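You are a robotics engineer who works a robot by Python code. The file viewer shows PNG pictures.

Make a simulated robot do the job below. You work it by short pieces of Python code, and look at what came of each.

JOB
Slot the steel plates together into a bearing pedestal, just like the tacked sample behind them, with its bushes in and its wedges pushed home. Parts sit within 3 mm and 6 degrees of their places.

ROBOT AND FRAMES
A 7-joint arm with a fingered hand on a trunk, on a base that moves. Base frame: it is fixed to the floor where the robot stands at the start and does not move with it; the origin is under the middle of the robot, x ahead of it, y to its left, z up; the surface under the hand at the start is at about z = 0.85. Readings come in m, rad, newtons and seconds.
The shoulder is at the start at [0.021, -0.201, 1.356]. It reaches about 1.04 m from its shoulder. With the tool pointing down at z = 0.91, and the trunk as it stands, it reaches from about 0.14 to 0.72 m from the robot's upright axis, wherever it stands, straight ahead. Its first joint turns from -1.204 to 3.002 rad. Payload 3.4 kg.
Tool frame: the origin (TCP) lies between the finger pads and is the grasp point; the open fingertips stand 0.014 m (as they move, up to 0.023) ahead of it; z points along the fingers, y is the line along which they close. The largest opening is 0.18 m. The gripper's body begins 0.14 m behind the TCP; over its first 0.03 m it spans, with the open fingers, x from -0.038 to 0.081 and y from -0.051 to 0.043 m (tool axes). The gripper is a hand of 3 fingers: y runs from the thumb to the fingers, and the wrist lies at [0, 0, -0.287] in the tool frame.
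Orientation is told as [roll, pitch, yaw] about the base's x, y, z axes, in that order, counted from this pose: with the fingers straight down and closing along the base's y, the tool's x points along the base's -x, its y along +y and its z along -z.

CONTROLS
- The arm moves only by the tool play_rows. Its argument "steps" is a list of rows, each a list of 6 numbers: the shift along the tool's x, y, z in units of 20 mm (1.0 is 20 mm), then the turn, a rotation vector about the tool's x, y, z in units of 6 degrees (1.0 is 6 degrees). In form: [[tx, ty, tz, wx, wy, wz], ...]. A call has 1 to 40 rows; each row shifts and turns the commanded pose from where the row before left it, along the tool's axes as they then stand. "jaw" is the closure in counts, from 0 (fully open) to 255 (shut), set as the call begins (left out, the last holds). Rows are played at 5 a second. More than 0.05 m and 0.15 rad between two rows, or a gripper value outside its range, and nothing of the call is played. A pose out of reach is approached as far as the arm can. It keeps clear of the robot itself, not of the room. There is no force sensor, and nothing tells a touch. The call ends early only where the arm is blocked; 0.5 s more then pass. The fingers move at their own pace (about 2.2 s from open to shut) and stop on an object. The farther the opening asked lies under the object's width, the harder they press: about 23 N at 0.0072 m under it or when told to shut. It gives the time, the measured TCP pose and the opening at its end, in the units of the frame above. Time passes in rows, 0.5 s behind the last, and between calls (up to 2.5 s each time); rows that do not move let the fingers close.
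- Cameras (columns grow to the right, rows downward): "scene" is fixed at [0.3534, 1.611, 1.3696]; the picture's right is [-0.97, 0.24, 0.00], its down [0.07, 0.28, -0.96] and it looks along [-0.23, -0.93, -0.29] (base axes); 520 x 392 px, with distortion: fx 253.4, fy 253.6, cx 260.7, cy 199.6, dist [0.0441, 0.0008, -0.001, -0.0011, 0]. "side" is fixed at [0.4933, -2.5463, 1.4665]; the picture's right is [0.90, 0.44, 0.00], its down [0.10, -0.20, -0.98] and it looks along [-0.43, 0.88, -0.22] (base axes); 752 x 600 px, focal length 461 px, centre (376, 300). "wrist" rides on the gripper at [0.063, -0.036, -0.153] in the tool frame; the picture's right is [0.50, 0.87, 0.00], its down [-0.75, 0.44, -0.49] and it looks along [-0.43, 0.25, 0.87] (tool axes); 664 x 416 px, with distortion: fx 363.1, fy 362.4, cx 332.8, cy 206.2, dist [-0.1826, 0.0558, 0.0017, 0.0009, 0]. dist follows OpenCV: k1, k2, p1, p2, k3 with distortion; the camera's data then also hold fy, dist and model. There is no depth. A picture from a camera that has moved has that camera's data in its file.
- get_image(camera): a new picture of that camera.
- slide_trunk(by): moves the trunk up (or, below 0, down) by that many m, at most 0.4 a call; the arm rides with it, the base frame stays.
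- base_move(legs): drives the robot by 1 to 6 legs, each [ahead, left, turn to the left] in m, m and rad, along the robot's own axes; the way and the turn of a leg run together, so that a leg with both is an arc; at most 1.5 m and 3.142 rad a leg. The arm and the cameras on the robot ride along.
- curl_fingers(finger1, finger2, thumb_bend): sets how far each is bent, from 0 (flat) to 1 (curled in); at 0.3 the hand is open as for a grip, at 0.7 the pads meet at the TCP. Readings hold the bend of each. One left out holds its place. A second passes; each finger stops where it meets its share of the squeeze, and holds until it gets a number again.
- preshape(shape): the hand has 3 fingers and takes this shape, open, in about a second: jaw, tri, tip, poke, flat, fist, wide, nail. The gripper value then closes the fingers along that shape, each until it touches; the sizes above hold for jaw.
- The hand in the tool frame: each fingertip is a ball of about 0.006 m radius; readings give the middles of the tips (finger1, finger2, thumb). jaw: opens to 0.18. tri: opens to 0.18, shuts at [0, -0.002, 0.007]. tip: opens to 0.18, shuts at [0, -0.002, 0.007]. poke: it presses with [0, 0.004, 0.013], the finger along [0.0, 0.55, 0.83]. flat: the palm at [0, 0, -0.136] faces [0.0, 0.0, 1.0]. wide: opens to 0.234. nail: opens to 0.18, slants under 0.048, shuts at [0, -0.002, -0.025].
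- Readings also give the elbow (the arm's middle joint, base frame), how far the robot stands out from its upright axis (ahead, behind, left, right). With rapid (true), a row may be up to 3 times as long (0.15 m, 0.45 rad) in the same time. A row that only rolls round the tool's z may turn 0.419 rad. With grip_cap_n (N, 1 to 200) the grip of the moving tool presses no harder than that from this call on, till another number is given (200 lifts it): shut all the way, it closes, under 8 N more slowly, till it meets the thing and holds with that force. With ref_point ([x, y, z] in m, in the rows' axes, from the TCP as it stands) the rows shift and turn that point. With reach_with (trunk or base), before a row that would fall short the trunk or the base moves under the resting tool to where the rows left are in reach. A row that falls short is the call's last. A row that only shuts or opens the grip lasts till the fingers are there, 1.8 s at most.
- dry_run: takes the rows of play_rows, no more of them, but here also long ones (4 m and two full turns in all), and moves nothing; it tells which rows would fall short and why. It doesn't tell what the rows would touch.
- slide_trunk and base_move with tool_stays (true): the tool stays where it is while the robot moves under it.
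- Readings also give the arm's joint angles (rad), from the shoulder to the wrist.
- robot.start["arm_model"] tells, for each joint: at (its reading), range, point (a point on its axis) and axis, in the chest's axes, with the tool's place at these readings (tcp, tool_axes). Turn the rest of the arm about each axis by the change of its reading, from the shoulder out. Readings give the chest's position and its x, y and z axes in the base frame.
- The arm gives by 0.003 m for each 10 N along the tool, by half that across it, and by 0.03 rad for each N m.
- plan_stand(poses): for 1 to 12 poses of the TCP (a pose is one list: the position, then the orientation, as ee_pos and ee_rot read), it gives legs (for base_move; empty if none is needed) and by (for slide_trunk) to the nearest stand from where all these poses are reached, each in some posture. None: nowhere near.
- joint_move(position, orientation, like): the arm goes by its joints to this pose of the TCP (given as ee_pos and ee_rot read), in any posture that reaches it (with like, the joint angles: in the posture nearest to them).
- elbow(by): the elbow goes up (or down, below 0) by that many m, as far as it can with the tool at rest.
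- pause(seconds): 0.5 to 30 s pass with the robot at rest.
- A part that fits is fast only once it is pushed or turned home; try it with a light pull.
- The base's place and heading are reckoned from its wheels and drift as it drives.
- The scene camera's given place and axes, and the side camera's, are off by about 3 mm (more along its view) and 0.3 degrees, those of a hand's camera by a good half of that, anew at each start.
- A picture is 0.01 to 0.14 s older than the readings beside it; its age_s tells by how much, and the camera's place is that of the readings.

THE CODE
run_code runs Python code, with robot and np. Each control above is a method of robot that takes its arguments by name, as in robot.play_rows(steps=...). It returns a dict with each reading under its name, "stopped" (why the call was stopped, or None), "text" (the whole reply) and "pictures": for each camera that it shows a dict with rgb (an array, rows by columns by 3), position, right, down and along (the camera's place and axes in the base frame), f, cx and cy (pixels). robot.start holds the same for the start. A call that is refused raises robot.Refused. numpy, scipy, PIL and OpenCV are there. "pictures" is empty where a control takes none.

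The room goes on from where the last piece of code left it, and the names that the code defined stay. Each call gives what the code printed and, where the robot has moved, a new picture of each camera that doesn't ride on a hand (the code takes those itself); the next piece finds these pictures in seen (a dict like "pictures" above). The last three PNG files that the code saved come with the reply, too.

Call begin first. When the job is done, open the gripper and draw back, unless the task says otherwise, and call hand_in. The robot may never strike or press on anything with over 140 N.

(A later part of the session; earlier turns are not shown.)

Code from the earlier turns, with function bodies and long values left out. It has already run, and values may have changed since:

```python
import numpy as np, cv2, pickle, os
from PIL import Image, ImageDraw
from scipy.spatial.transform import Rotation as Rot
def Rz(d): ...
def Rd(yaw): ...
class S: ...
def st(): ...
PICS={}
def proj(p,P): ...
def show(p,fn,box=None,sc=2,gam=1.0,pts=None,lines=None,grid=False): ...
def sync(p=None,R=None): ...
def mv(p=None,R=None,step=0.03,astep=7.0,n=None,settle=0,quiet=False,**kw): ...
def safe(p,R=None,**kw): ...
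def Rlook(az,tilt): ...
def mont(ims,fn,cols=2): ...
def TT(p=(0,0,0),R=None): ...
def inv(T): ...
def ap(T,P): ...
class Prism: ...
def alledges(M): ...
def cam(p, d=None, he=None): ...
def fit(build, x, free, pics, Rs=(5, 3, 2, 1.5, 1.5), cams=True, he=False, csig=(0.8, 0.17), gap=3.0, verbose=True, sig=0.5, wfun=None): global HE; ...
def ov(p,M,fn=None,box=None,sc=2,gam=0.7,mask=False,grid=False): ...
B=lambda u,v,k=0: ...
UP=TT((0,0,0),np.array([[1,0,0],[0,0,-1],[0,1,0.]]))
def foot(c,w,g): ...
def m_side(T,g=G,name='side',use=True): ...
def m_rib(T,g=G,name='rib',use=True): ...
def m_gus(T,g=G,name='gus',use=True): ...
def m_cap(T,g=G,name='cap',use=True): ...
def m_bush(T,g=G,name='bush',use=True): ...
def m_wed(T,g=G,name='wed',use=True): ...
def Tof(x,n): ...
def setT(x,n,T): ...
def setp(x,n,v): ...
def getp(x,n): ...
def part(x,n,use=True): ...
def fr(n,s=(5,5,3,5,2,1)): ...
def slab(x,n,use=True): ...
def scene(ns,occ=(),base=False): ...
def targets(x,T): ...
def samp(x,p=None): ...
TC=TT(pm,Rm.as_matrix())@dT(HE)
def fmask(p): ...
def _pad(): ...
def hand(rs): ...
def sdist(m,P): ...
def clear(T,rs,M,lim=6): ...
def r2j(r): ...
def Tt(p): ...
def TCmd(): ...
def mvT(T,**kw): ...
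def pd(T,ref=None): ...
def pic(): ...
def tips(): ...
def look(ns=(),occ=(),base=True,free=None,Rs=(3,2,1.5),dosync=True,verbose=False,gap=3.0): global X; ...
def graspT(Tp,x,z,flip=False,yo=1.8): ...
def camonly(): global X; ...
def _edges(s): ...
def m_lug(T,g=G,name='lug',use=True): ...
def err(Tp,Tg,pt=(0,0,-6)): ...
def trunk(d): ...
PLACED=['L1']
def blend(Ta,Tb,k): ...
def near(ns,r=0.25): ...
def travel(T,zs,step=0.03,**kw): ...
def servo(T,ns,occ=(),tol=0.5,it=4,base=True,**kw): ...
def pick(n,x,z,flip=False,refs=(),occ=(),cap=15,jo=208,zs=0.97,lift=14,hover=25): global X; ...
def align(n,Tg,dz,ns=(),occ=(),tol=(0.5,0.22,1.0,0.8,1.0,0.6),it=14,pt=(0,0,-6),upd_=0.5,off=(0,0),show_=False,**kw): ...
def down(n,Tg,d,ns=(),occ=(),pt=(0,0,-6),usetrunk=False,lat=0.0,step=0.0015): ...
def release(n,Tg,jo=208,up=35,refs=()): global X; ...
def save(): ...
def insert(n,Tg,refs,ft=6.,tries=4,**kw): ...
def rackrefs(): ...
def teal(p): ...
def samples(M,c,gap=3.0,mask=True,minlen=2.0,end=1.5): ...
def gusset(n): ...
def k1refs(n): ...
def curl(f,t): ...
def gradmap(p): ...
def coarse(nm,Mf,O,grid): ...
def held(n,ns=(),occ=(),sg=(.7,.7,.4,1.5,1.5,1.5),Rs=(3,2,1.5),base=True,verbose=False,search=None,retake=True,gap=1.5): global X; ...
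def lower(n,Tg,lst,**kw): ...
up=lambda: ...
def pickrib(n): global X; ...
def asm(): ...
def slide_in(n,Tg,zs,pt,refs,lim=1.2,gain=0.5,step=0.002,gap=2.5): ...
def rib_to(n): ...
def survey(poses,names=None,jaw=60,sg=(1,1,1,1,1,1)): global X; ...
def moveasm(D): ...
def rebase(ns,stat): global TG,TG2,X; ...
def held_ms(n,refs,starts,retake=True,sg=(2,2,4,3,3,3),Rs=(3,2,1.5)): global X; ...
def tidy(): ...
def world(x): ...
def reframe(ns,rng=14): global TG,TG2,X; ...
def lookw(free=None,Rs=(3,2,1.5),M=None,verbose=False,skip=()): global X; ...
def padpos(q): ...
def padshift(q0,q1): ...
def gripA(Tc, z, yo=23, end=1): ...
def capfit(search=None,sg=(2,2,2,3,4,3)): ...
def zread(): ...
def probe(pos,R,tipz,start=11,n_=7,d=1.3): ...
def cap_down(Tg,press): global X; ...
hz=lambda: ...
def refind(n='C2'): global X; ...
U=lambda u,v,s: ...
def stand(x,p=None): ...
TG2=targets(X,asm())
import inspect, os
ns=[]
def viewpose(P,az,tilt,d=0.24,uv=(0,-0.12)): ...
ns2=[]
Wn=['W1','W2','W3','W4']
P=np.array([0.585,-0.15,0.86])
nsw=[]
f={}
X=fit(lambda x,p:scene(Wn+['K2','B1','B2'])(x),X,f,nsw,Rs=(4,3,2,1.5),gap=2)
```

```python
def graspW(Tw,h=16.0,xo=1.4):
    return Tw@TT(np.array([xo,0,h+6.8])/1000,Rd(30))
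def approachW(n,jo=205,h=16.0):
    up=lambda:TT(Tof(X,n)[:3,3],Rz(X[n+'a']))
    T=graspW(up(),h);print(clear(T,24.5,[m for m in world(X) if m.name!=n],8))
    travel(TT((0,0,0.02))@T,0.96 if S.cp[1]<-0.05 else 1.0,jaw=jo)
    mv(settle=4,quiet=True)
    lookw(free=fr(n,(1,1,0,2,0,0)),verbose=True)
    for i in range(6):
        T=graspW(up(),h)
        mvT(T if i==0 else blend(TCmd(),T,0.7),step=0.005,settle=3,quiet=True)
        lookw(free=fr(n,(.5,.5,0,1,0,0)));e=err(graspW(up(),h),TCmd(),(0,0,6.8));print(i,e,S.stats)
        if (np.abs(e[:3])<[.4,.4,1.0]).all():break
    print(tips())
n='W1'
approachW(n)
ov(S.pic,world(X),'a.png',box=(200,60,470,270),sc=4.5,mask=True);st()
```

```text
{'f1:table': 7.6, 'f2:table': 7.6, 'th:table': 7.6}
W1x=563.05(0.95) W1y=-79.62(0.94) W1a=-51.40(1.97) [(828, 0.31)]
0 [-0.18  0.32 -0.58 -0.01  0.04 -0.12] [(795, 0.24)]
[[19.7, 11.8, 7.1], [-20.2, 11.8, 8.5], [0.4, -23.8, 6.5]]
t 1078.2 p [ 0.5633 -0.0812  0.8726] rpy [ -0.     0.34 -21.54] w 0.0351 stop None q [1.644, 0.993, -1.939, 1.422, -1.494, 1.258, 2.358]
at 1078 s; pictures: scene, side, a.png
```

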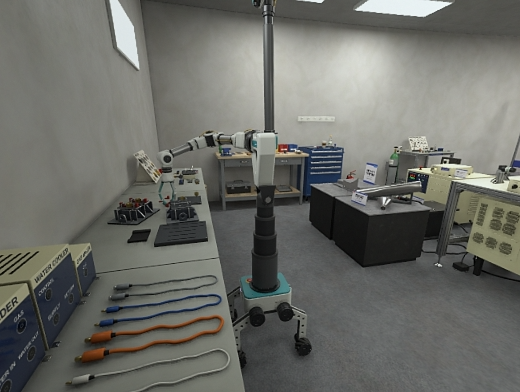

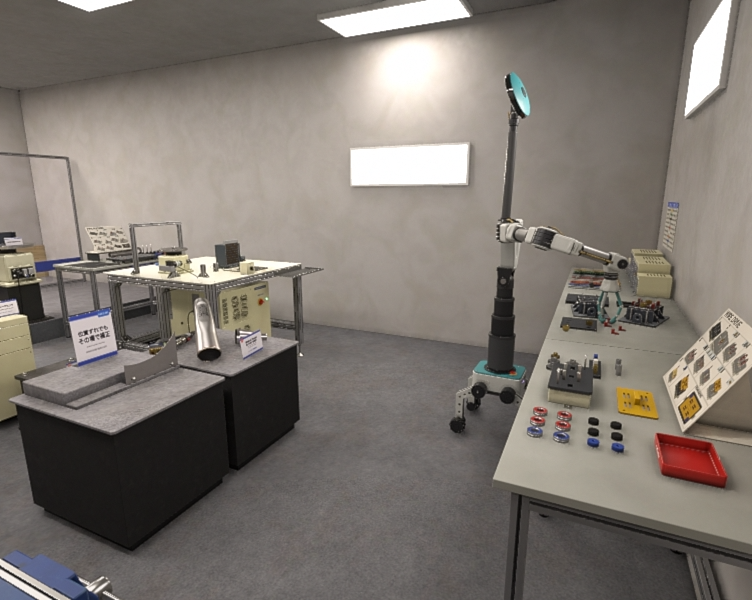

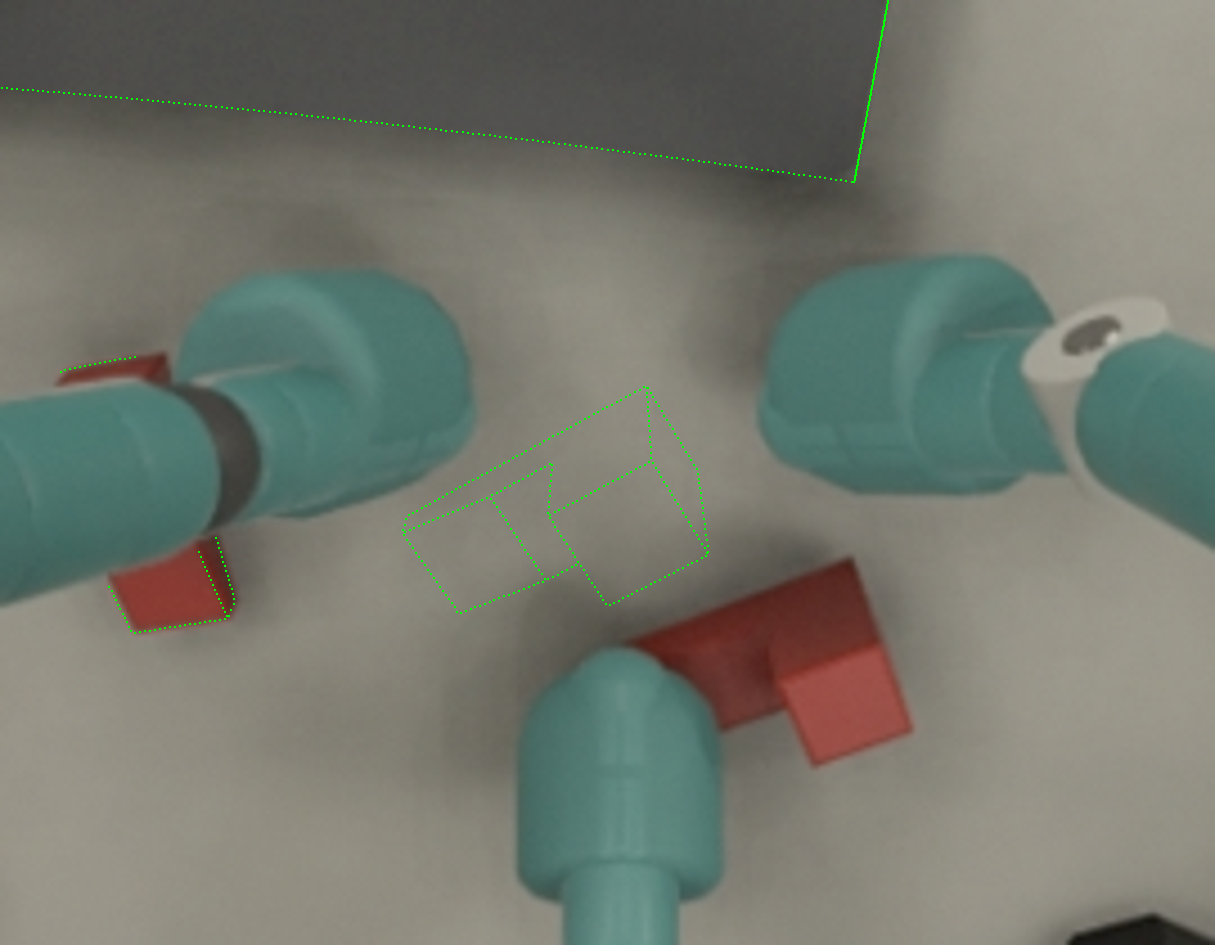

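```python
k=int(S.pic[1:])
ims=[ov('p%03d'%j,world(X),box=(180,40,520,300),sc=2.3,mask=False) for j in (k-2,k-1,k)]
mont(ims,'a.png')
for j in (k-2,k-1,k):
    p=PICS['p%03d'%j];print(j,p['tp'],p['d'].round(2),p.get('age_s'))
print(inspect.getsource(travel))
```

```text
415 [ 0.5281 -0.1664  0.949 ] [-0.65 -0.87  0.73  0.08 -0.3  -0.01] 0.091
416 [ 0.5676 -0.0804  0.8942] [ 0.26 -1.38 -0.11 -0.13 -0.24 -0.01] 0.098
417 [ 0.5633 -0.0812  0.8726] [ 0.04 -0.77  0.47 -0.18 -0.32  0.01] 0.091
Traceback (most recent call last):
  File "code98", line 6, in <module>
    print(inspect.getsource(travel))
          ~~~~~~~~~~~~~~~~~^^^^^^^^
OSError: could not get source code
at 1078 s; pictures: a.png
```

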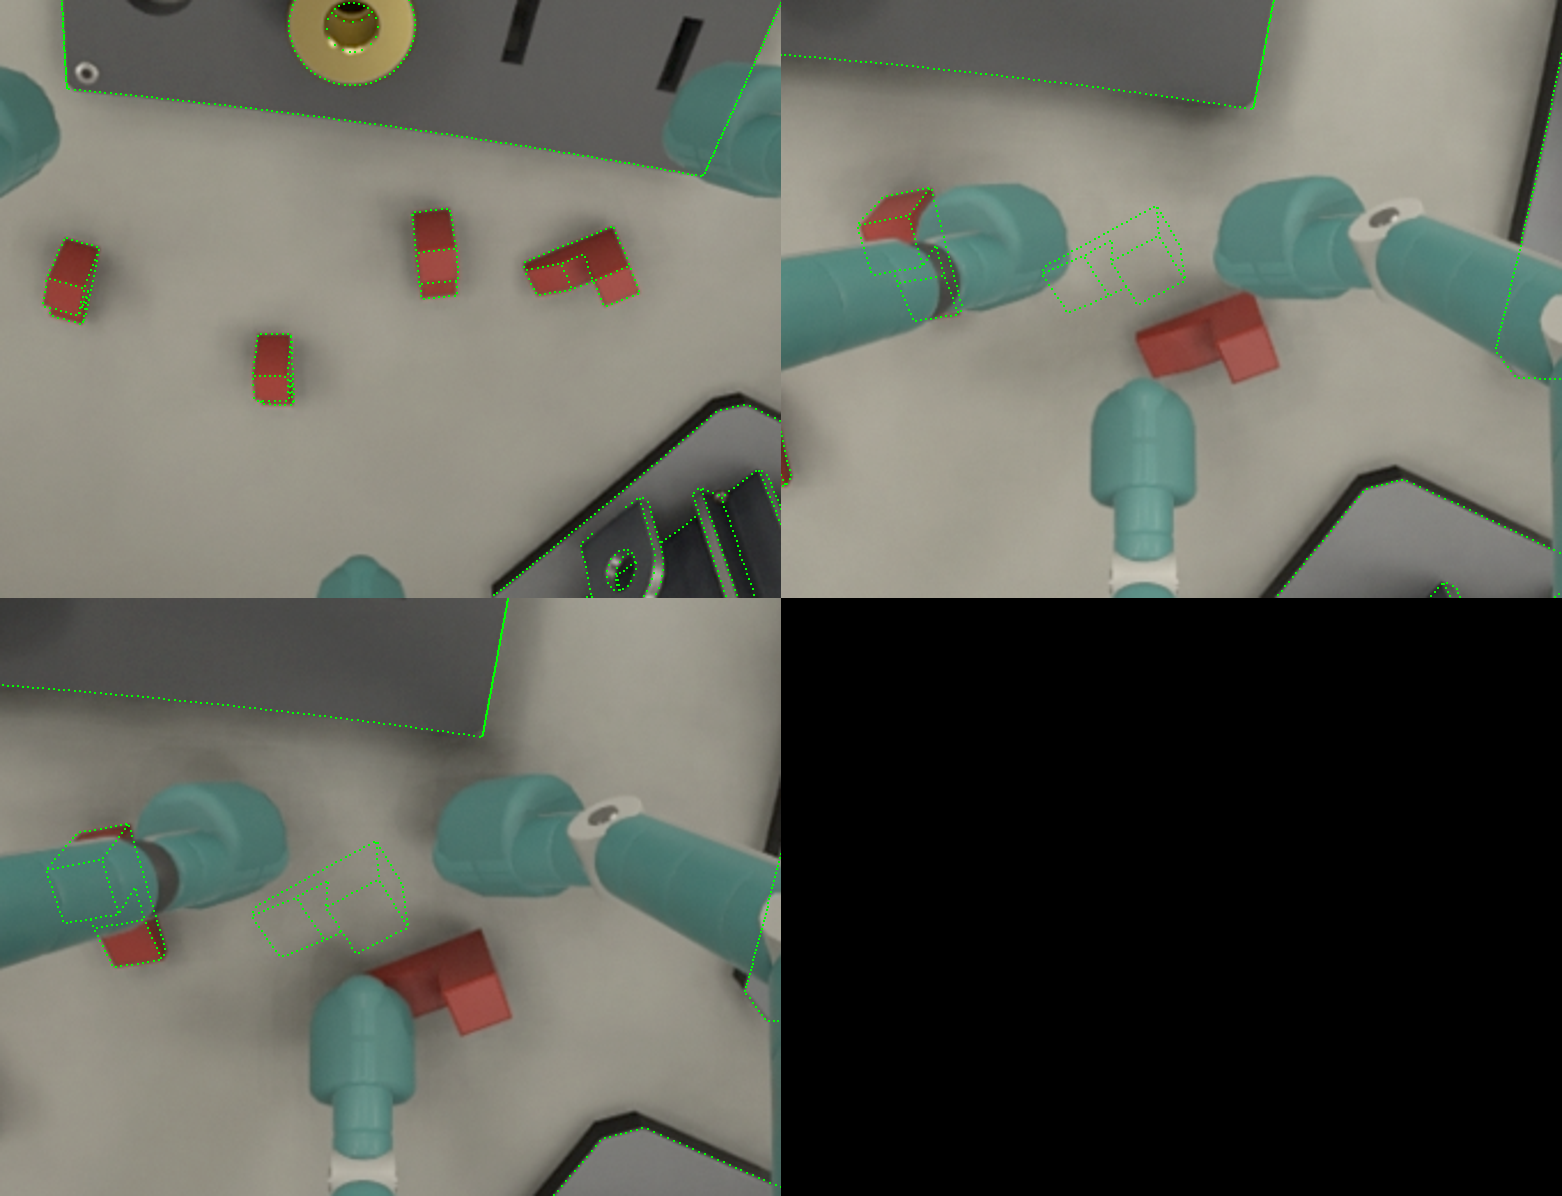

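```python
print(S.r['chest position'])
mv(S.cp+[0,0,0.04],step=0.008,settle=3)
def redness(p):
    if isinstance(p,str):p=PICS[p]
    if 'red' not in p:
        a=p['rgb'].astype(np.float32);p['red']=(a[...,0]-(a[...,1]+a[...,2])/2)/(a.sum(2)/3+8)
    return p['red']
def wsil(c,T,shape,ss=1,off=(0,0)):
    h=X['WW']/2
    A=[[(-6,0),(6,0),(6,X['WH']),(-6,X['WH'])],[(6,0),(X['WL'],0),(X['WL'],X['We']),(X['Wx'],X['Wm']),(6,X['Wr'])]]
    m=np.zeros(shape,np.uint8)
    for o in A:
        P=np.array([(x_,y_,z_) for x_,z_ in o for y_ in(-h,h)])/1000
        uv=(proj(c,ap(T,P))-off+.5)*ss-.5
        cv2.fillConvexPoly(m,cv2.convexHull((uv*16).round().astype(np.int32)),1,shift=4)
    return m>0
def findW(n,nm,rng=36):
    p=PICS[nm];c=cam(p);red=(redness(p)>0.45)&(p['rgb'][...,1]<p['rgb'][...,0]*0.66);W=np.where(red,1.,np.where(teal(p),0,-1.))
    for m in ['W1','W2','W3','W4']:
        if m!=n: W[cv2.dilate(wsil(c,Tof(X,m),W.shape).astype(np.uint8),np.ones((5,5)))>0]=0
    best=getp(X,n)[[0,1,3]]
    for r_,s_,ra,sa in [(rng,4,30,15),(4,1.3,12,4),(1.2,0.4,3,1)]:
        g=[best+[a,b,t] for a in np.arange(-r_,r_+.01,s_) for b in np.arange(-r_,r_+.01,s_) for t in np.arange(-ra,ra+.01,sa)]
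        sc=[W[wsil(c,TT([v[0]/1000,v[1]/1000,X[n+'z']/1000],Rz(v[2])),W.shape)].sum() for v in g]
        best=g[int(np.argmax(sc))]
    print('findW',n,(best-getp(X,n)[[0,1,3]]).round(1),max(sc))
    X[n+'x'],X[n+'y'],X[n+'a']=[float(v) for v in best]
nm=lookw(skip=[n]);findW(n,nm)
nm=lookw(free=fr(n,(1,1,0,2,0,0)),verbose=True)
ov(nm,world(X),'a.png',box=(200,60,470,270),sc=4,mask=True)
show(nm,'b.png',sc=2)
```

```text
[0.0149, 0.2593, 1.2712]
mv [ 0.5635 -0.081   0.9126] err mm [ 0.1 -0.1  0.8] deg [0.15 0.35 0.11] w 0.0351
findW W1 [16.8 26.1 -6. ] 1125.0
W1x=580.08(0.19) W1y=-53.29(0.18) W1a=-57.83(0.75) [(1062, 0.26)]
at 1080 s; pictures: scene, side, a.png, b.png
```

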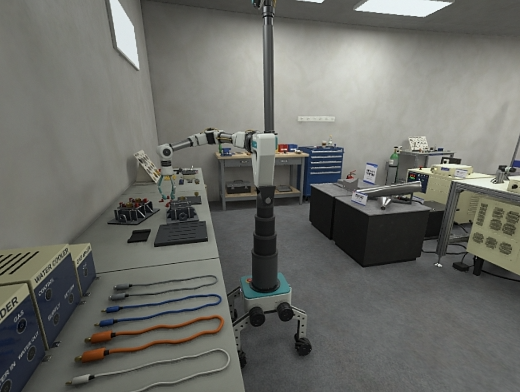

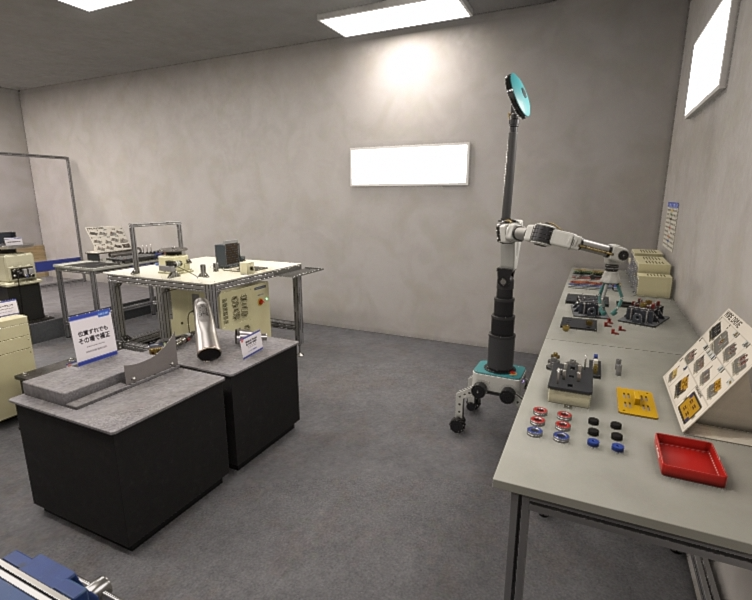

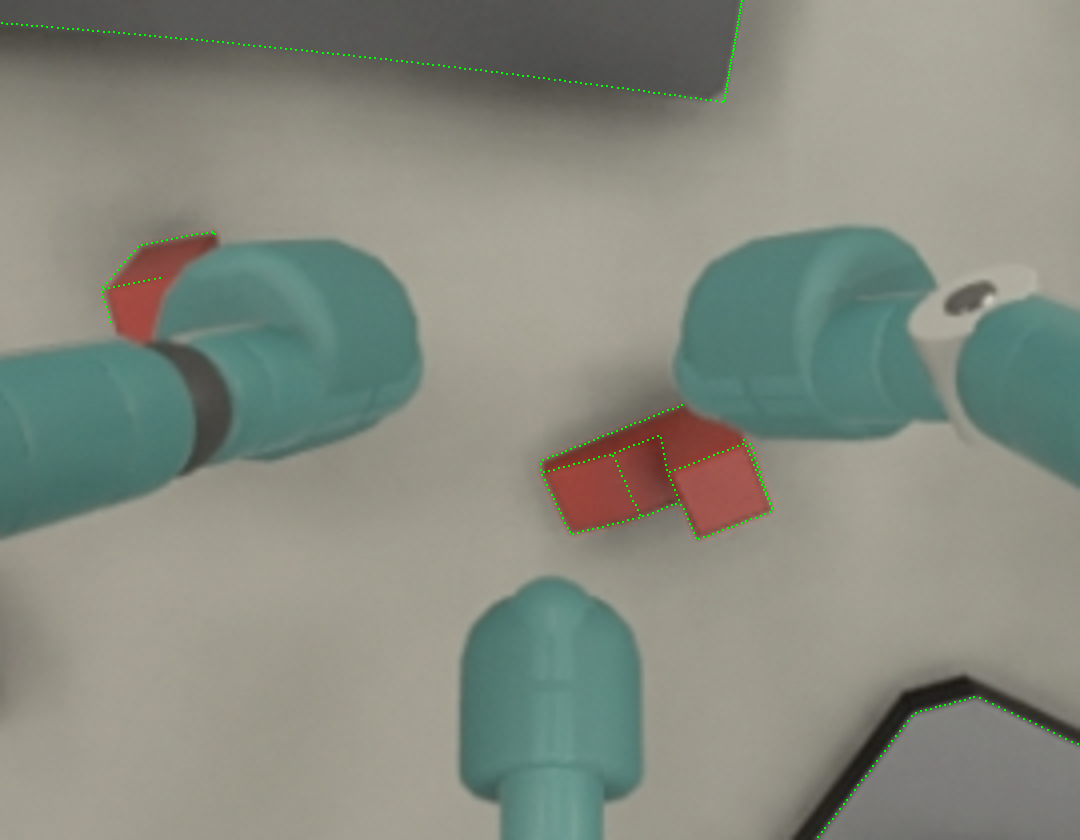

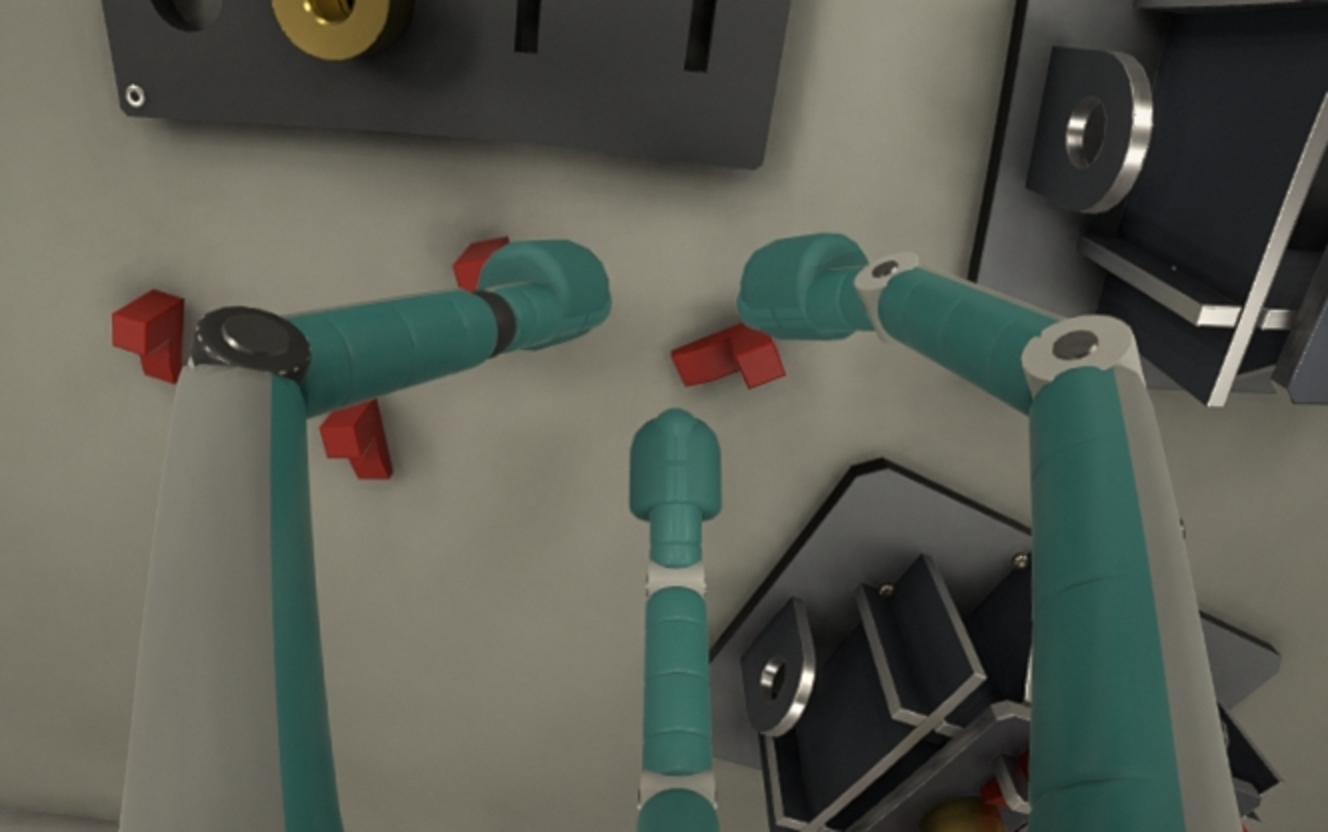

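```python
def approachW(n,jo=205,h=16.0,zs=None):
    up=lambda:TT(Tof(X,n)[:3,3],Rz(X[n+'a']))
    T=graspW(up(),h);print(clear(T,24.5,[m for m in world(X) if m.name!=n],7))
    travel(TT((0,0,0.04))@T,zs or 1.0,jaw=jo)
    mv(settle=2,quiet=True)
    for k in range(3):
        x0=getp(X,n);nm=lookw(skip=[n]);findW(n,nm,rng=36 if k==0 else 12)
        lookw(free=fr(n,(1,1,0,2,0,0)),verbose=True)
        if np.abs(getp(X,n)-x0)[:2].max()<4 and k>0:break
        assert safe(*(lambda T:(T[:3,3],T[:3,:3]))(TT((0,0,0.022))@graspW(up(),h)),step=0.008,settle=3,quiet=True)
    assert S.C[0,0]**.5<0.5
    for i in range(6):
        T=graspW(up(),h)
        mvT(T if i==0 else blend(TCmd(),T,0.7),step=0.005,settle=3,quiet=True)
        lookw(free=fr(n,(.5,.5,0,1,0,0)));e=err(graspW(up(),h),TCmd(),(0,0,6.8));print(i,e,S.stats)
        if (np.abs(e[:3])<[.4,.4,1.0]).all():break
    print(tips())
approachW(n,zs=0.915)
ov(S.pic,world(X),'a.png',box=(200,60,470,270),sc=4.5,mask=True);st()
```

```text
{}
findW W1 [ 0.3 -0.5  1. ] 1118.0
W1x=580.18(0.17) W1y=-53.46(0.17) W1a=-57.63(0.84) [(1247, 0.26)]
findW W1 [ 0.3 -0.1 -1. ] 1369.0
W1x=580.17(0.15) W1y=-53.42(0.14) W1a=-57.94(0.73) [(1195, 0.28)]
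0 [-0.61 -0.85  0.32  0.11 -0.02 -0.1 ] [(861, 0.29)]
1 [-0.11  0.19  0.92 -0.36  0.02 -0.06] [(866, 0.31)]
[[19.7, 11.8, 7.1], [-20.2, 11.8, 8.5], [0.4, -23.8, 6.5]]
t 1086.2 p [ 0.5811 -0.0541  0.8732] rpy [ -0.29   0.06 -27.62] w 0.0351 stop None q [1.66, 0.918, -1.953, 1.388, -1.477, 1.26, 2.499]
at 1086 s; pictures: scene, side, a.png
```

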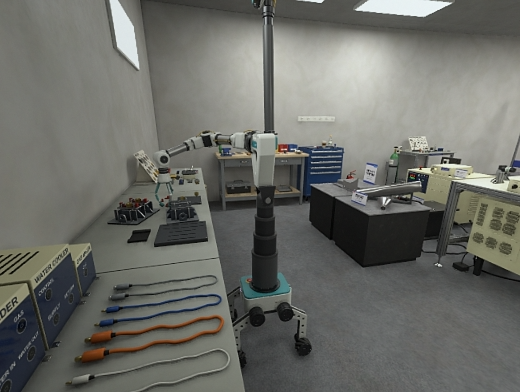

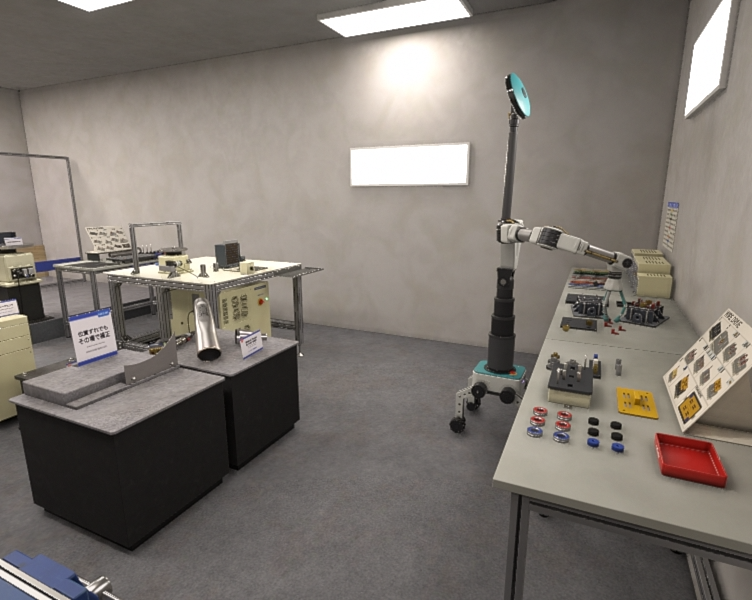

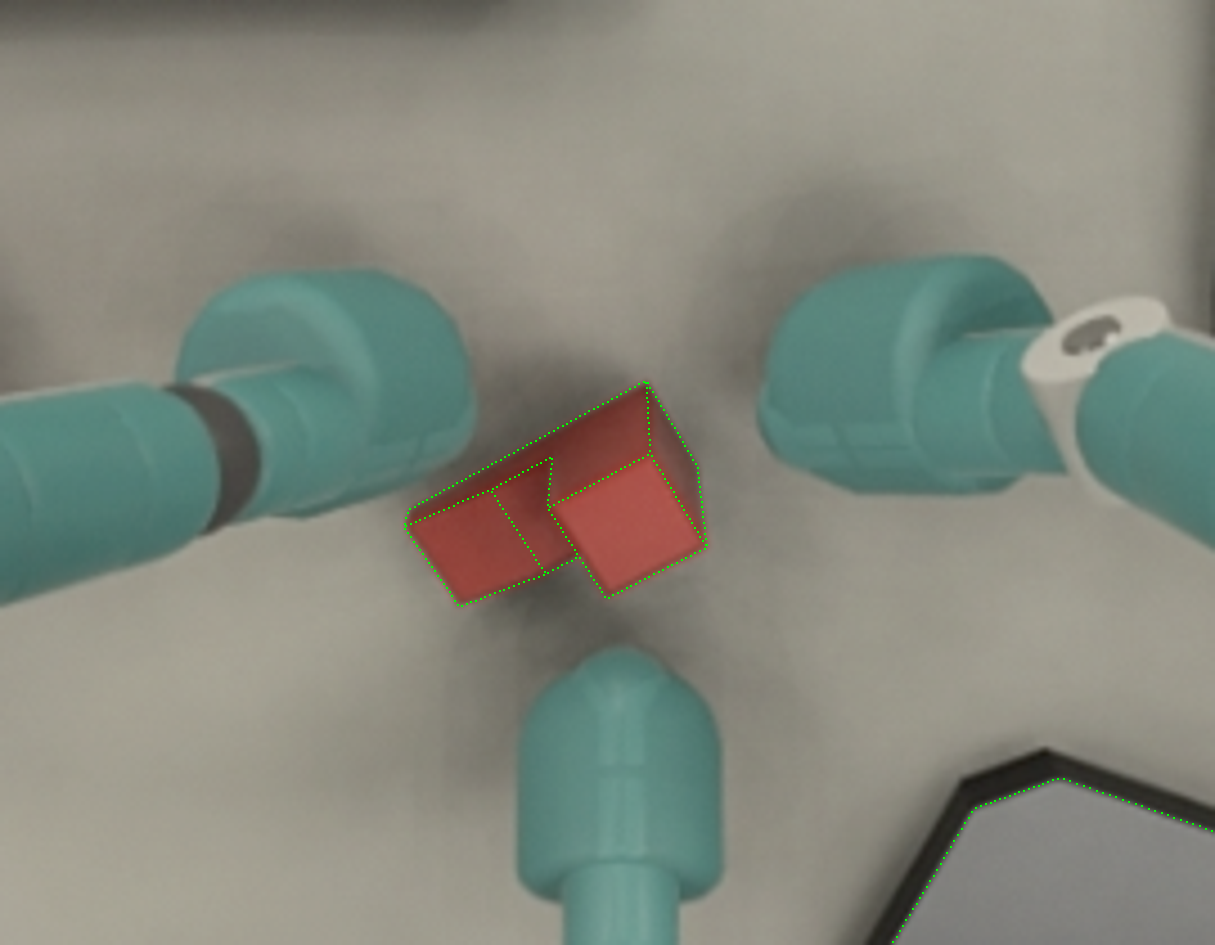

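```python
T0=Tof(X,n)
mv(jaw=226,settle=4,quiet=True);print(tips());a=lookw(skip=[n])
mv(jaw=255,grip_cap_n=7,settle=10,quiet=True);print(tips());b=lookw(skip=[n])
mv(settle=4,quiet=True);print(tips());c=lookw(skip=[n])
mont([ov(q,world(X),box=(260,110,410,230),sc=5.2,mask=False) for q in (a,b,c)]+[show(c,None,box=(260,110,410,230),sc=5.2,gam=0.7)],'a.png')
```

```text
[[15.4, 9.1, 8.0], [-15.2, 8.2, 7.6], [0.0, -16.9, 6.8]]
[[8.3, 5.5, 7.2], [-10.8, 5.6, 8.0], [0.1, -12.6, 7.3]]
[[8.3, 5.5, 7.2], [-10.8, 5.6, 8.0], [0.1, -12.6, 7.3]]
at 1092 s; pictures: scene, side, a.png
```

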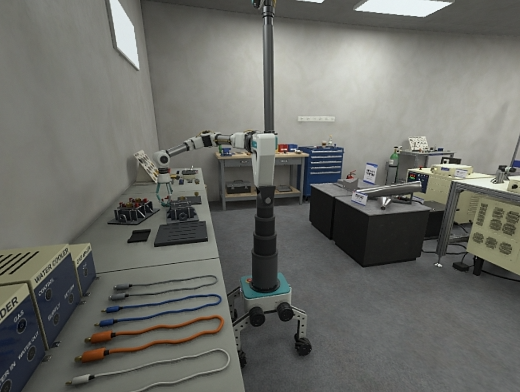

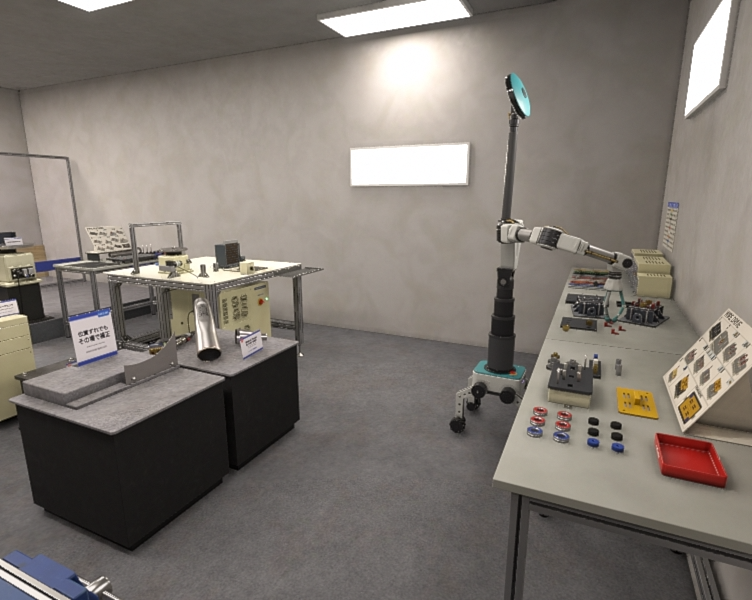

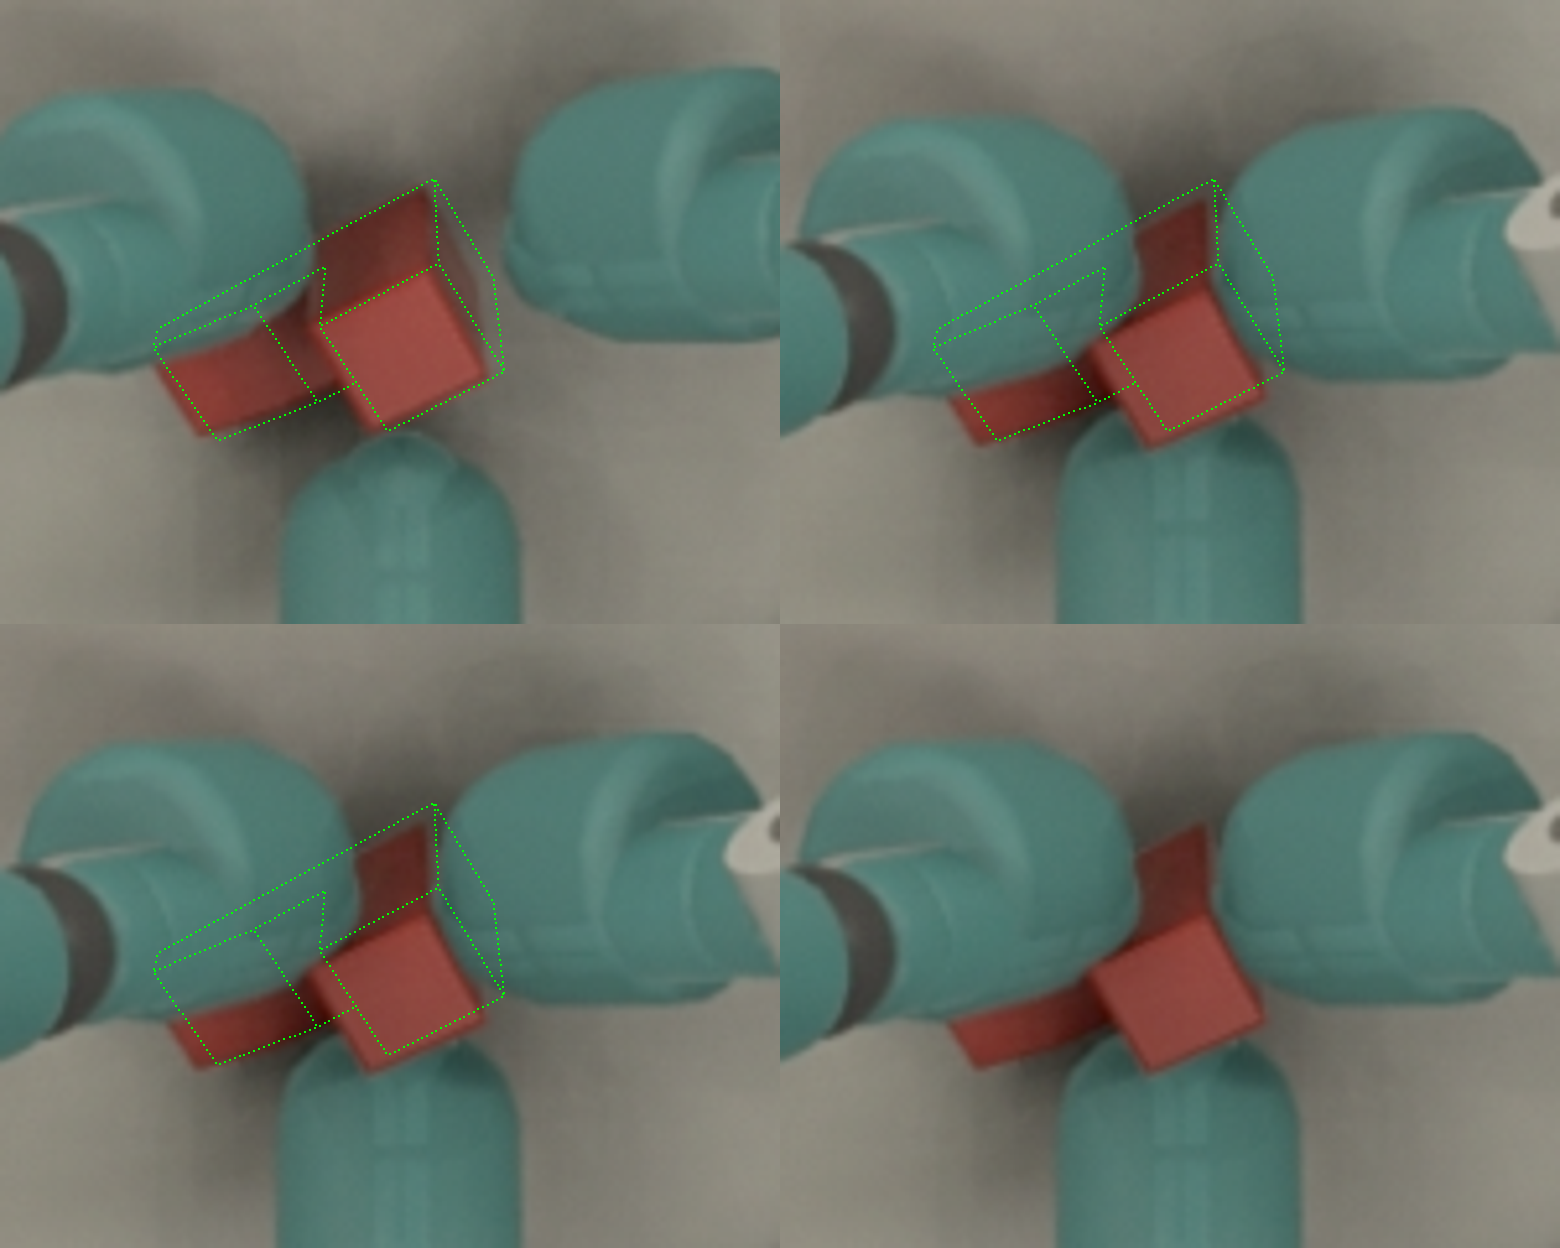

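```python
def wsamples(p,T,O,gap=1.2):
    c=cam(p);M=m_wed(T,X,'w');E0,E1,_=alledges(M)
    idx,ss,uv,nn,_=samples(M+O,c,gap,mask=False,end=1.5)
    P=E0[idx]+(E1[idx]-E0[idx])*ss[:,None];Q=ap(inv(T),P)*1000
    a=ap(inv(T),E0[idx])*1000;b=ap(inv(T),E1[idx])*1000
    at=lambda m,q:m[np.clip(q[:,1].round().astype(int),0,415),np.clip(q[:,0].round().astype(int),0,663)]
    tl=teal(p);rd=redness(p)>0.3;top=Q[:,2]>21.5
    k=(at(rd,uv+2.5*nn)|at(rd,uv-2.5*nn))
    nt=~(at(tl,uv+2*nn)|at(tl,uv-2*nn)|at(tl,uv+3.5*nn)|at(tl,uv-3.5*nn))
    crease=(np.abs(a[:,0]-X['Wx'])<.1)&(np.abs(b[:,0]-X['Wx'])<.1)
    k&=(top|nt)&~crease
    return Q[k]/1000,uv[k],nn[k],top[k]
def wedge_edge(p,uv,nn,R):
    # silhouette edges from the red share, inner edges from brightness
    a=p['rgb'].astype(np.float32);ds=np.arange(-R-2,R+2.01,0.25);t=np.c_[nn[:,1],-nn[:,0]]
    pr=0
    for k in(-.7,0,.7):
        Q=(uv[:,None]+nn[:,None]*ds[None,:,None]+k*t[:,None]).astype(np.float32)
        pr=pr+cv2.remap(a,Q[...,0],Q[...,1],cv2.INTER_CUBIC)/3
    g=np.sqrt(((pr[:,4:]-pr[:,:-4])**2).mean(2));dd=ds[2:-2]
    pk=np.zeros_like(g,bool);pk[:,1:-1]=(g[:,1:-1]>=g[:,:-2])&(g[:,1:-1]>g[:,2:])
    sc=np.where(pk&(g>2.5)&(np.abs(dd)<=R+.5),np.sqrt(g)*np.exp(-0.5*(dd/(0.8*R))**2)[None],0)
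    j=np.clip(sc.argmax(1),1,len(dd)-2);i=np.arange(len(uv))
    y0,y1,y2=g[i,j-1],g[i,j],g[i,j+1];off=np.clip(0.5*(y0-y2)/(y0-2*y1+y2-1e-9),-1,1)
    return dd[j]+off*0.25,np.where(sc[i,j]>0,y1,0)
def dT(v,c=(0,0,16)):
    C=TT(np.array(c)/1000);return C@TT(np.array(v[:3])/1000,Rot.from_rotvec(np.radians(v[3:])).as_matrix())@inv(C)
def wfit(nms,T0,O=(),sg=(1.5,1.5,.3,3,3,3),Rs=(5,3,2,1.5,1.5),c0=(0,0,16)):
    ps=[PICS[q] for q in ([nms] if isinstance(nms,str) else nms)];v=np.zeros(6);O=list(O);sg=np.maximum(np.array(sg,float),1e-3)
    for R in Rs:
        D=[]
        for p in ps:
            Q,uv,nn,top=wsamples(p,T0@dT(v,c0),O)
            if len(Q)==0: continue
            o,g=wedge_edge(p,uv,nn,R);k=g>0
            D.append((cam(p),Q[k],(uv+nn*o[:,None])[k],nn[k],np.minimum(g[k]/8,1)))
        res=lambda v:np.concatenate([((proj(c,ap(T0@dT(v,c0),Q))-q)*nn).sum(1) for c,Q,q,nn,w in D]);w=np.concatenate([d[4] for d in D])
        for it in range(4):
            r=res(v);J=np.array([(res(v+0.01*e)-r)/0.01 for e in np.eye(6)]).T
            W=w/(1+(r/max(.35,.3*R))**2)/0.25/3;Hh=J.T@(J*W[:,None])+np.diag(1/sg**2)
            v=v-np.linalg.solve(Hh,J.T@(W*r)+v/sg**2)
    S.wv=v.round(2);S.ws=(len(r),round(float(np.median(np.abs(r))),2));S.wsig=np.sqrt(np.diag(np.linalg.inv(Hh))).round(2)
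    return T0@dT(v,c0)
def wov(nm,T,O=(),M=None,half=(60,48),sc=6.4):
    p=PICS[nm];c=cam(p);u=proj(c,ap(T,np.array([0.012,0,0.008]))).astype(int);box=(u[0]-half[0],u[1]-half[1],u[0]+half[0],u[1]+half[1])
    im=ov(p,list(M if M is not None else O),None,box,sc,mask=True) if len(O) else show(c,None,box,sc,0.7)
    d=ImageDraw.Draw(im);Q,uv,nn,top=wsamples(p,T,list(O))
    for a,b in uv:
        x_=(a+.5-box[0])*sc-.5;y_=(b+.5-box[1])*sc-.5;d.rectangle([x_-1,y_-1,x_+1,y_+1],fill=(255,255,0))
    return im
Ta=wfit(a,T0,sg=(2,2,.1,.1,.1,3));print('before closing',S.wv,S.ws,S.wsig)
Tp=wfit(c,T0,sg=(2,2,.15,3,3,3));print('gripped',S.wv,S.ws,S.wsig);S.H=inv(Tt(c))@Tp
ims=[wov(a,Ta),wov(c,Tp)]
mv(S.cp+[0,0,0.012],step=0.003,settle=2,quiet=True);d=lookw(skip=[n])
Tp=wfit(d,Tt(d)@S.H);print('lifted',S.wv,S.ws,tips());S.H=inv(Tt(d))@Tp;ims.append(wov(d,Tp))
mv(S.cp+[0,0,0.02],step=0.005,settle=2,quiet=True);d=lookw(skip=[n])
Tp=wfit(d,Tt(d)@S.H);print('lifted',S.wv,S.ws,tips(),pd(Tp,T0));S.H=inv(Tt(d))@Tp;ims.append(wov(d,Tp))
mont(ims,'a.png')
```

```text
before closing [ 1.39 -0.3  -0.02  0.    0.02 -3.77] (162, 0.23) [0.07 0.07 0.1  0.1  0.1  0.38]
gripped [ 2.13  1.28  0.   -0.89  0.19 -3.16] (115, 0.14) [0.09 0.09 0.15 0.43 0.41 0.48]
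lifted [-0.03 -0.24 -0.05 -0.12 -0.37  0.18] (120, 0.15) [[9.0, 4.9, 5.4], [-10.3, 6.8, 7.9], [0.1, -12.6, 7.3]]
lifted [ 0.05 -0.03 -0.04 -0.4   0.01  0.2 ] (123, 0.14) [[9.0, 4.9, 5.4], [-10.3, 6.8, 7.9], [0.1, -12.6, 7.3]] [ 3.21  0.66 31.41 -1.32 -0.21 -2.82]
at 1094 s; pictures: scene, side, a.png
```

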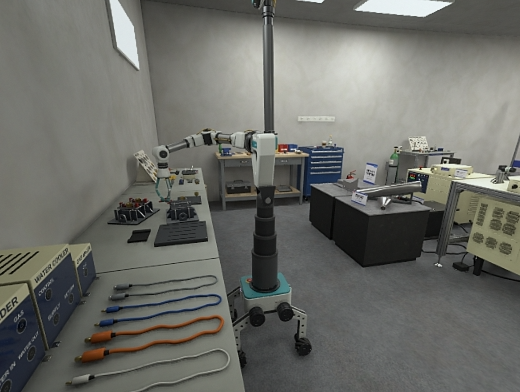

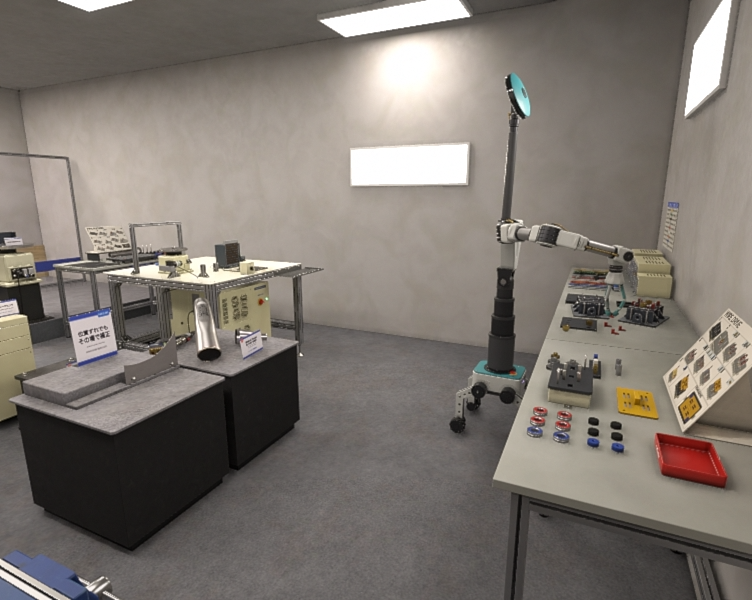

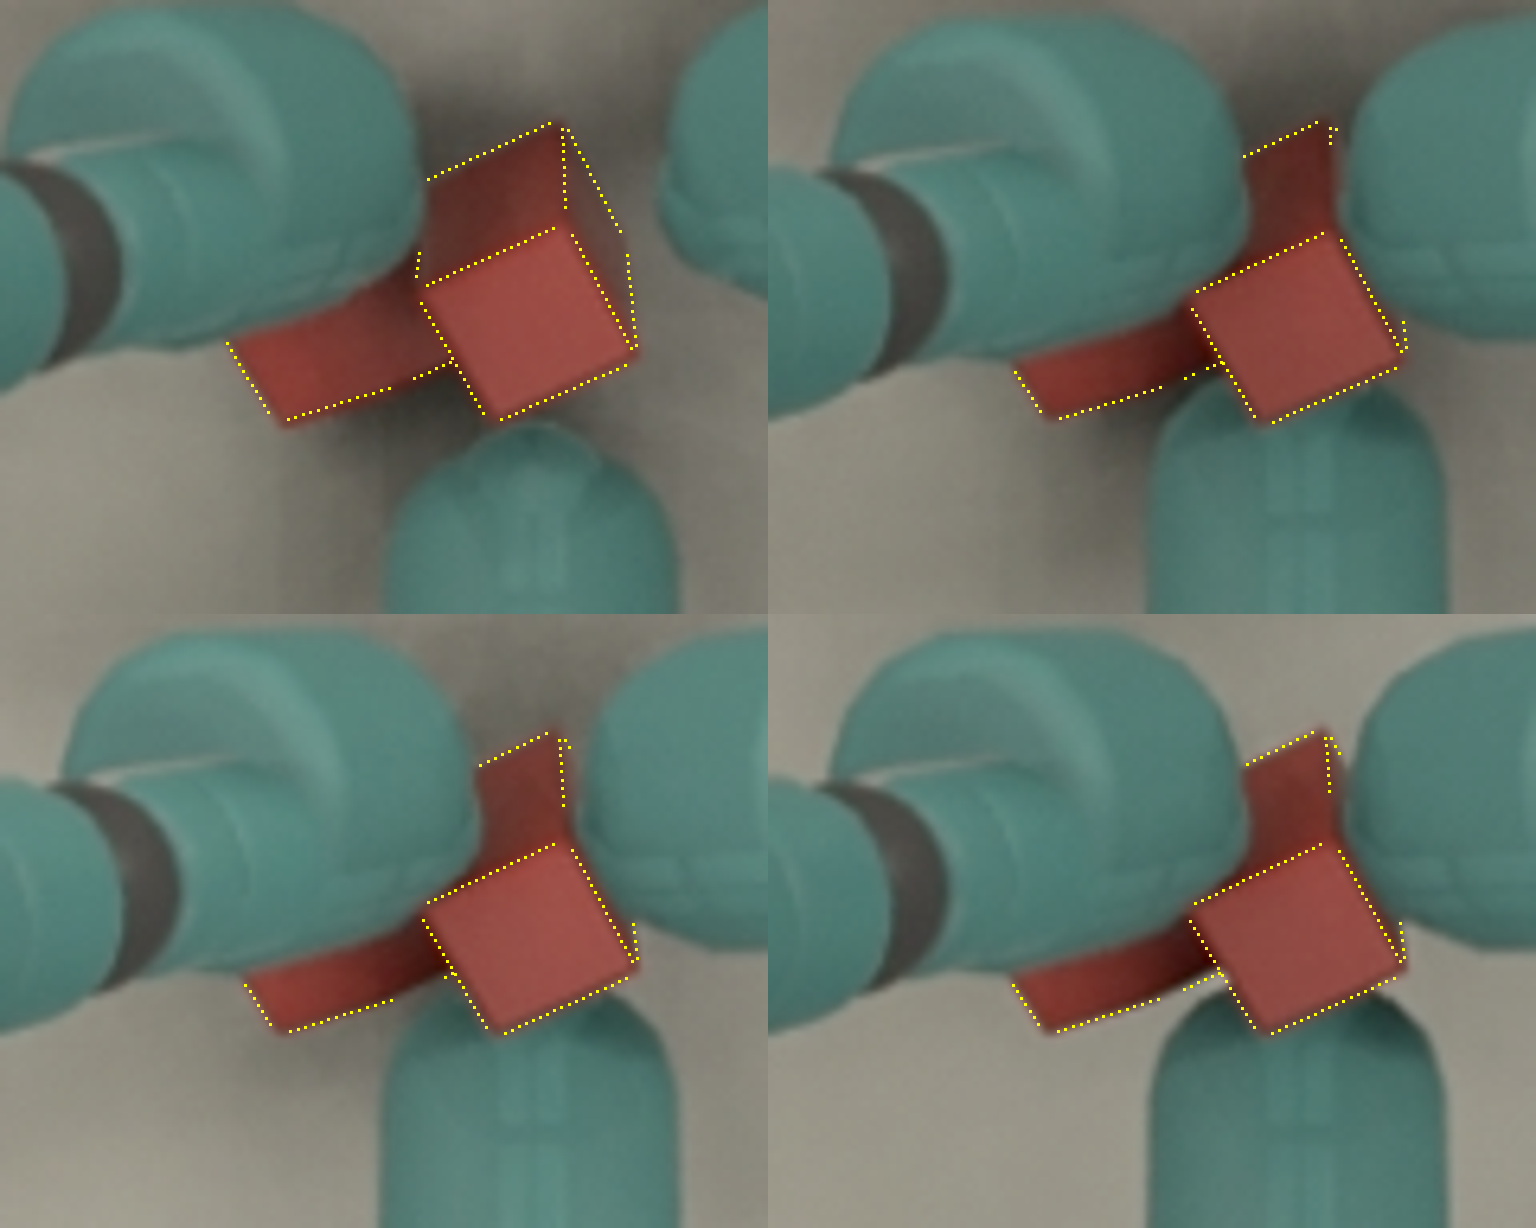

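```python
def wtarget(k):
    T=TG2[k];s='S1' if k in('W1','W2') else 'S2';Ts=Tof(X,s)
    Ps=[ap(Ts,np.array([c_,0,0.071])) for c_ in(-0.045,0.045)];Pc=min(Ps,key=lambda P:np.linalg.norm(P-T[:3,3]))
    yaw=X[s+'a']-90;R=Rz(yaw)
    if R[:,0]@T[:3,0]<0:R=Rz(yaw+180)
    Pc=Pc-R[:,0]*0.009;Pc[2]=(X['bz']+66)/1000
    return TT(Pc,R)
def m_tab(Tg,use=True):
    w=X['tw']/2;h=X['th']-6;ww=X['ww']/2;w1=X['w1']-6
    o=[(-w,0),(-ww,0),(-ww,w1),(ww,w1),(ww,0),(w,0),(w,h-1.5),(w-1.5,h),(-w+1.5,h),(-w,h-1.5)]
    return [Prism([o],-2.5,2.5,Tg@TT((0.009,0,0),Rz(90))@UP,'tab',use)]
def tabfit(nm,Tg,Tp,sg=(.4,.4)):
    x=dict(X);setp(x,'D',[0,0,0]);O=m_wed(Tp,X,'w',False)
    x=fit(lambda x,p:m_tab(Tg@Tof(x,'D'))+O,x,fr('D',(sg[0],sg[1],0,0,0,0)),[nm],Rs=(2,1.5),cams=False,gap=1.5,verbose=False)
    return np.array([x['Dx'],x['Dy']]).round(2),S.stats
def heldW(n,Tg,sg=(.7,.7,.2,2,2,2),Rs=(3,2,1.5,1.5)):
    global X
    nm=pic();setT(X,n,Tt(nm)@S.H)
    X=fit(scene(PLACED,(n,),True),X,{},[nm],Rs=(3,2,1.5),verbose=False,gap=4);S.st0=S.stats
    T=Tt(nm);S.dev=pd(T,TCmd());sync(T[:3,3],T[:3,:3])
    O=m_tab(Tg,False)
    Tp=wfit(nm,T@S.H,O,sg=sg,Rs=Rs);S.dH=S.wv;setT(X,n,Tp);S.Hnew=inv(T)@Tp
    S.tab=tabfit(nm,Tg,Tp)[0]
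    return Tp
TIP=(26,0,2)
def wstep(n,Tg,dx,dz,dy=0,gain=0.6,step=0.004,upd_=0.5,pr=True,yaw=0):
    Tw=Tg@TT(np.array([dx+26,dy,dz])/1000,Rz(yaw))@TT((-0.026,0,0));T=Tw@inv(S.H);big=np.linalg.norm(T[:3,3]-S.cp)>0.003
    mvT(T if big else blend(TCmd(),T,gain),step=step,settle=3,quiet=True)
    Tp=heldW(n,Tg);e=err(Tp,Tg,TIP);S.H=blend(S.H,S.Hnew,upd_)
    if pr:print(' tip',e,'tab',S.tab,'dH',S.dH,S.ws)
    return e
print({k:round(X[k],2) for k in ['tw','th','ww','w0','w1']})
Tg=wtarget('W1');print(pd(Tg,TG2['W1']))
T=Tg@TT((-0.024,0,0.025))@inv(S.H)
travel(T,1.0)
e=wstep(n,Tg,-24,25);e=wstep(n,Tg,-24,8);e=wstep(n,Tg,-23,3)
mont([wov(S.pic,Tof(X,n),m_tab(Tg,False),M=m_tab(Tg)+part(X,n,False),half=(80,60),sc=7)],'a.png',1)
ov(S.pic,scene(PLACED,(n,),True)(X),'b.png',mask=True)
```

```text
{'tw': 28.0, 'th': 24.0, 'ww': 12.8, 'w0': 5.5, 'w1': 15.5}
[-0.09 -0.04  0.    0.    0.   -0.01]
 tip [-22.5    0.72  26.42  -0.05   0.39  -0.27] tab [ 0.05 -0.06] dH [-0.3   0.35 -0.03 -0.42  0.27 -0.09] (117, 0.19)
 tip [-24.72  -0.26   9.15  -0.07  -1.24   0.25] tab [ 0.04 -0.09] dH [-0.16  0.01 -0.05 -0.27 -1.45  0.47] (118, 0.23)
 tip [-22.96   0.59   3.27  -0.57  -0.8    1.12] tab [ 0.09 -0.08] dH [-0.13 -0.   -0.05 -0.22 -0.5   0.61] (116, 0.22)
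at 1103 s; pictures: scene, side, a.png, b.png
```

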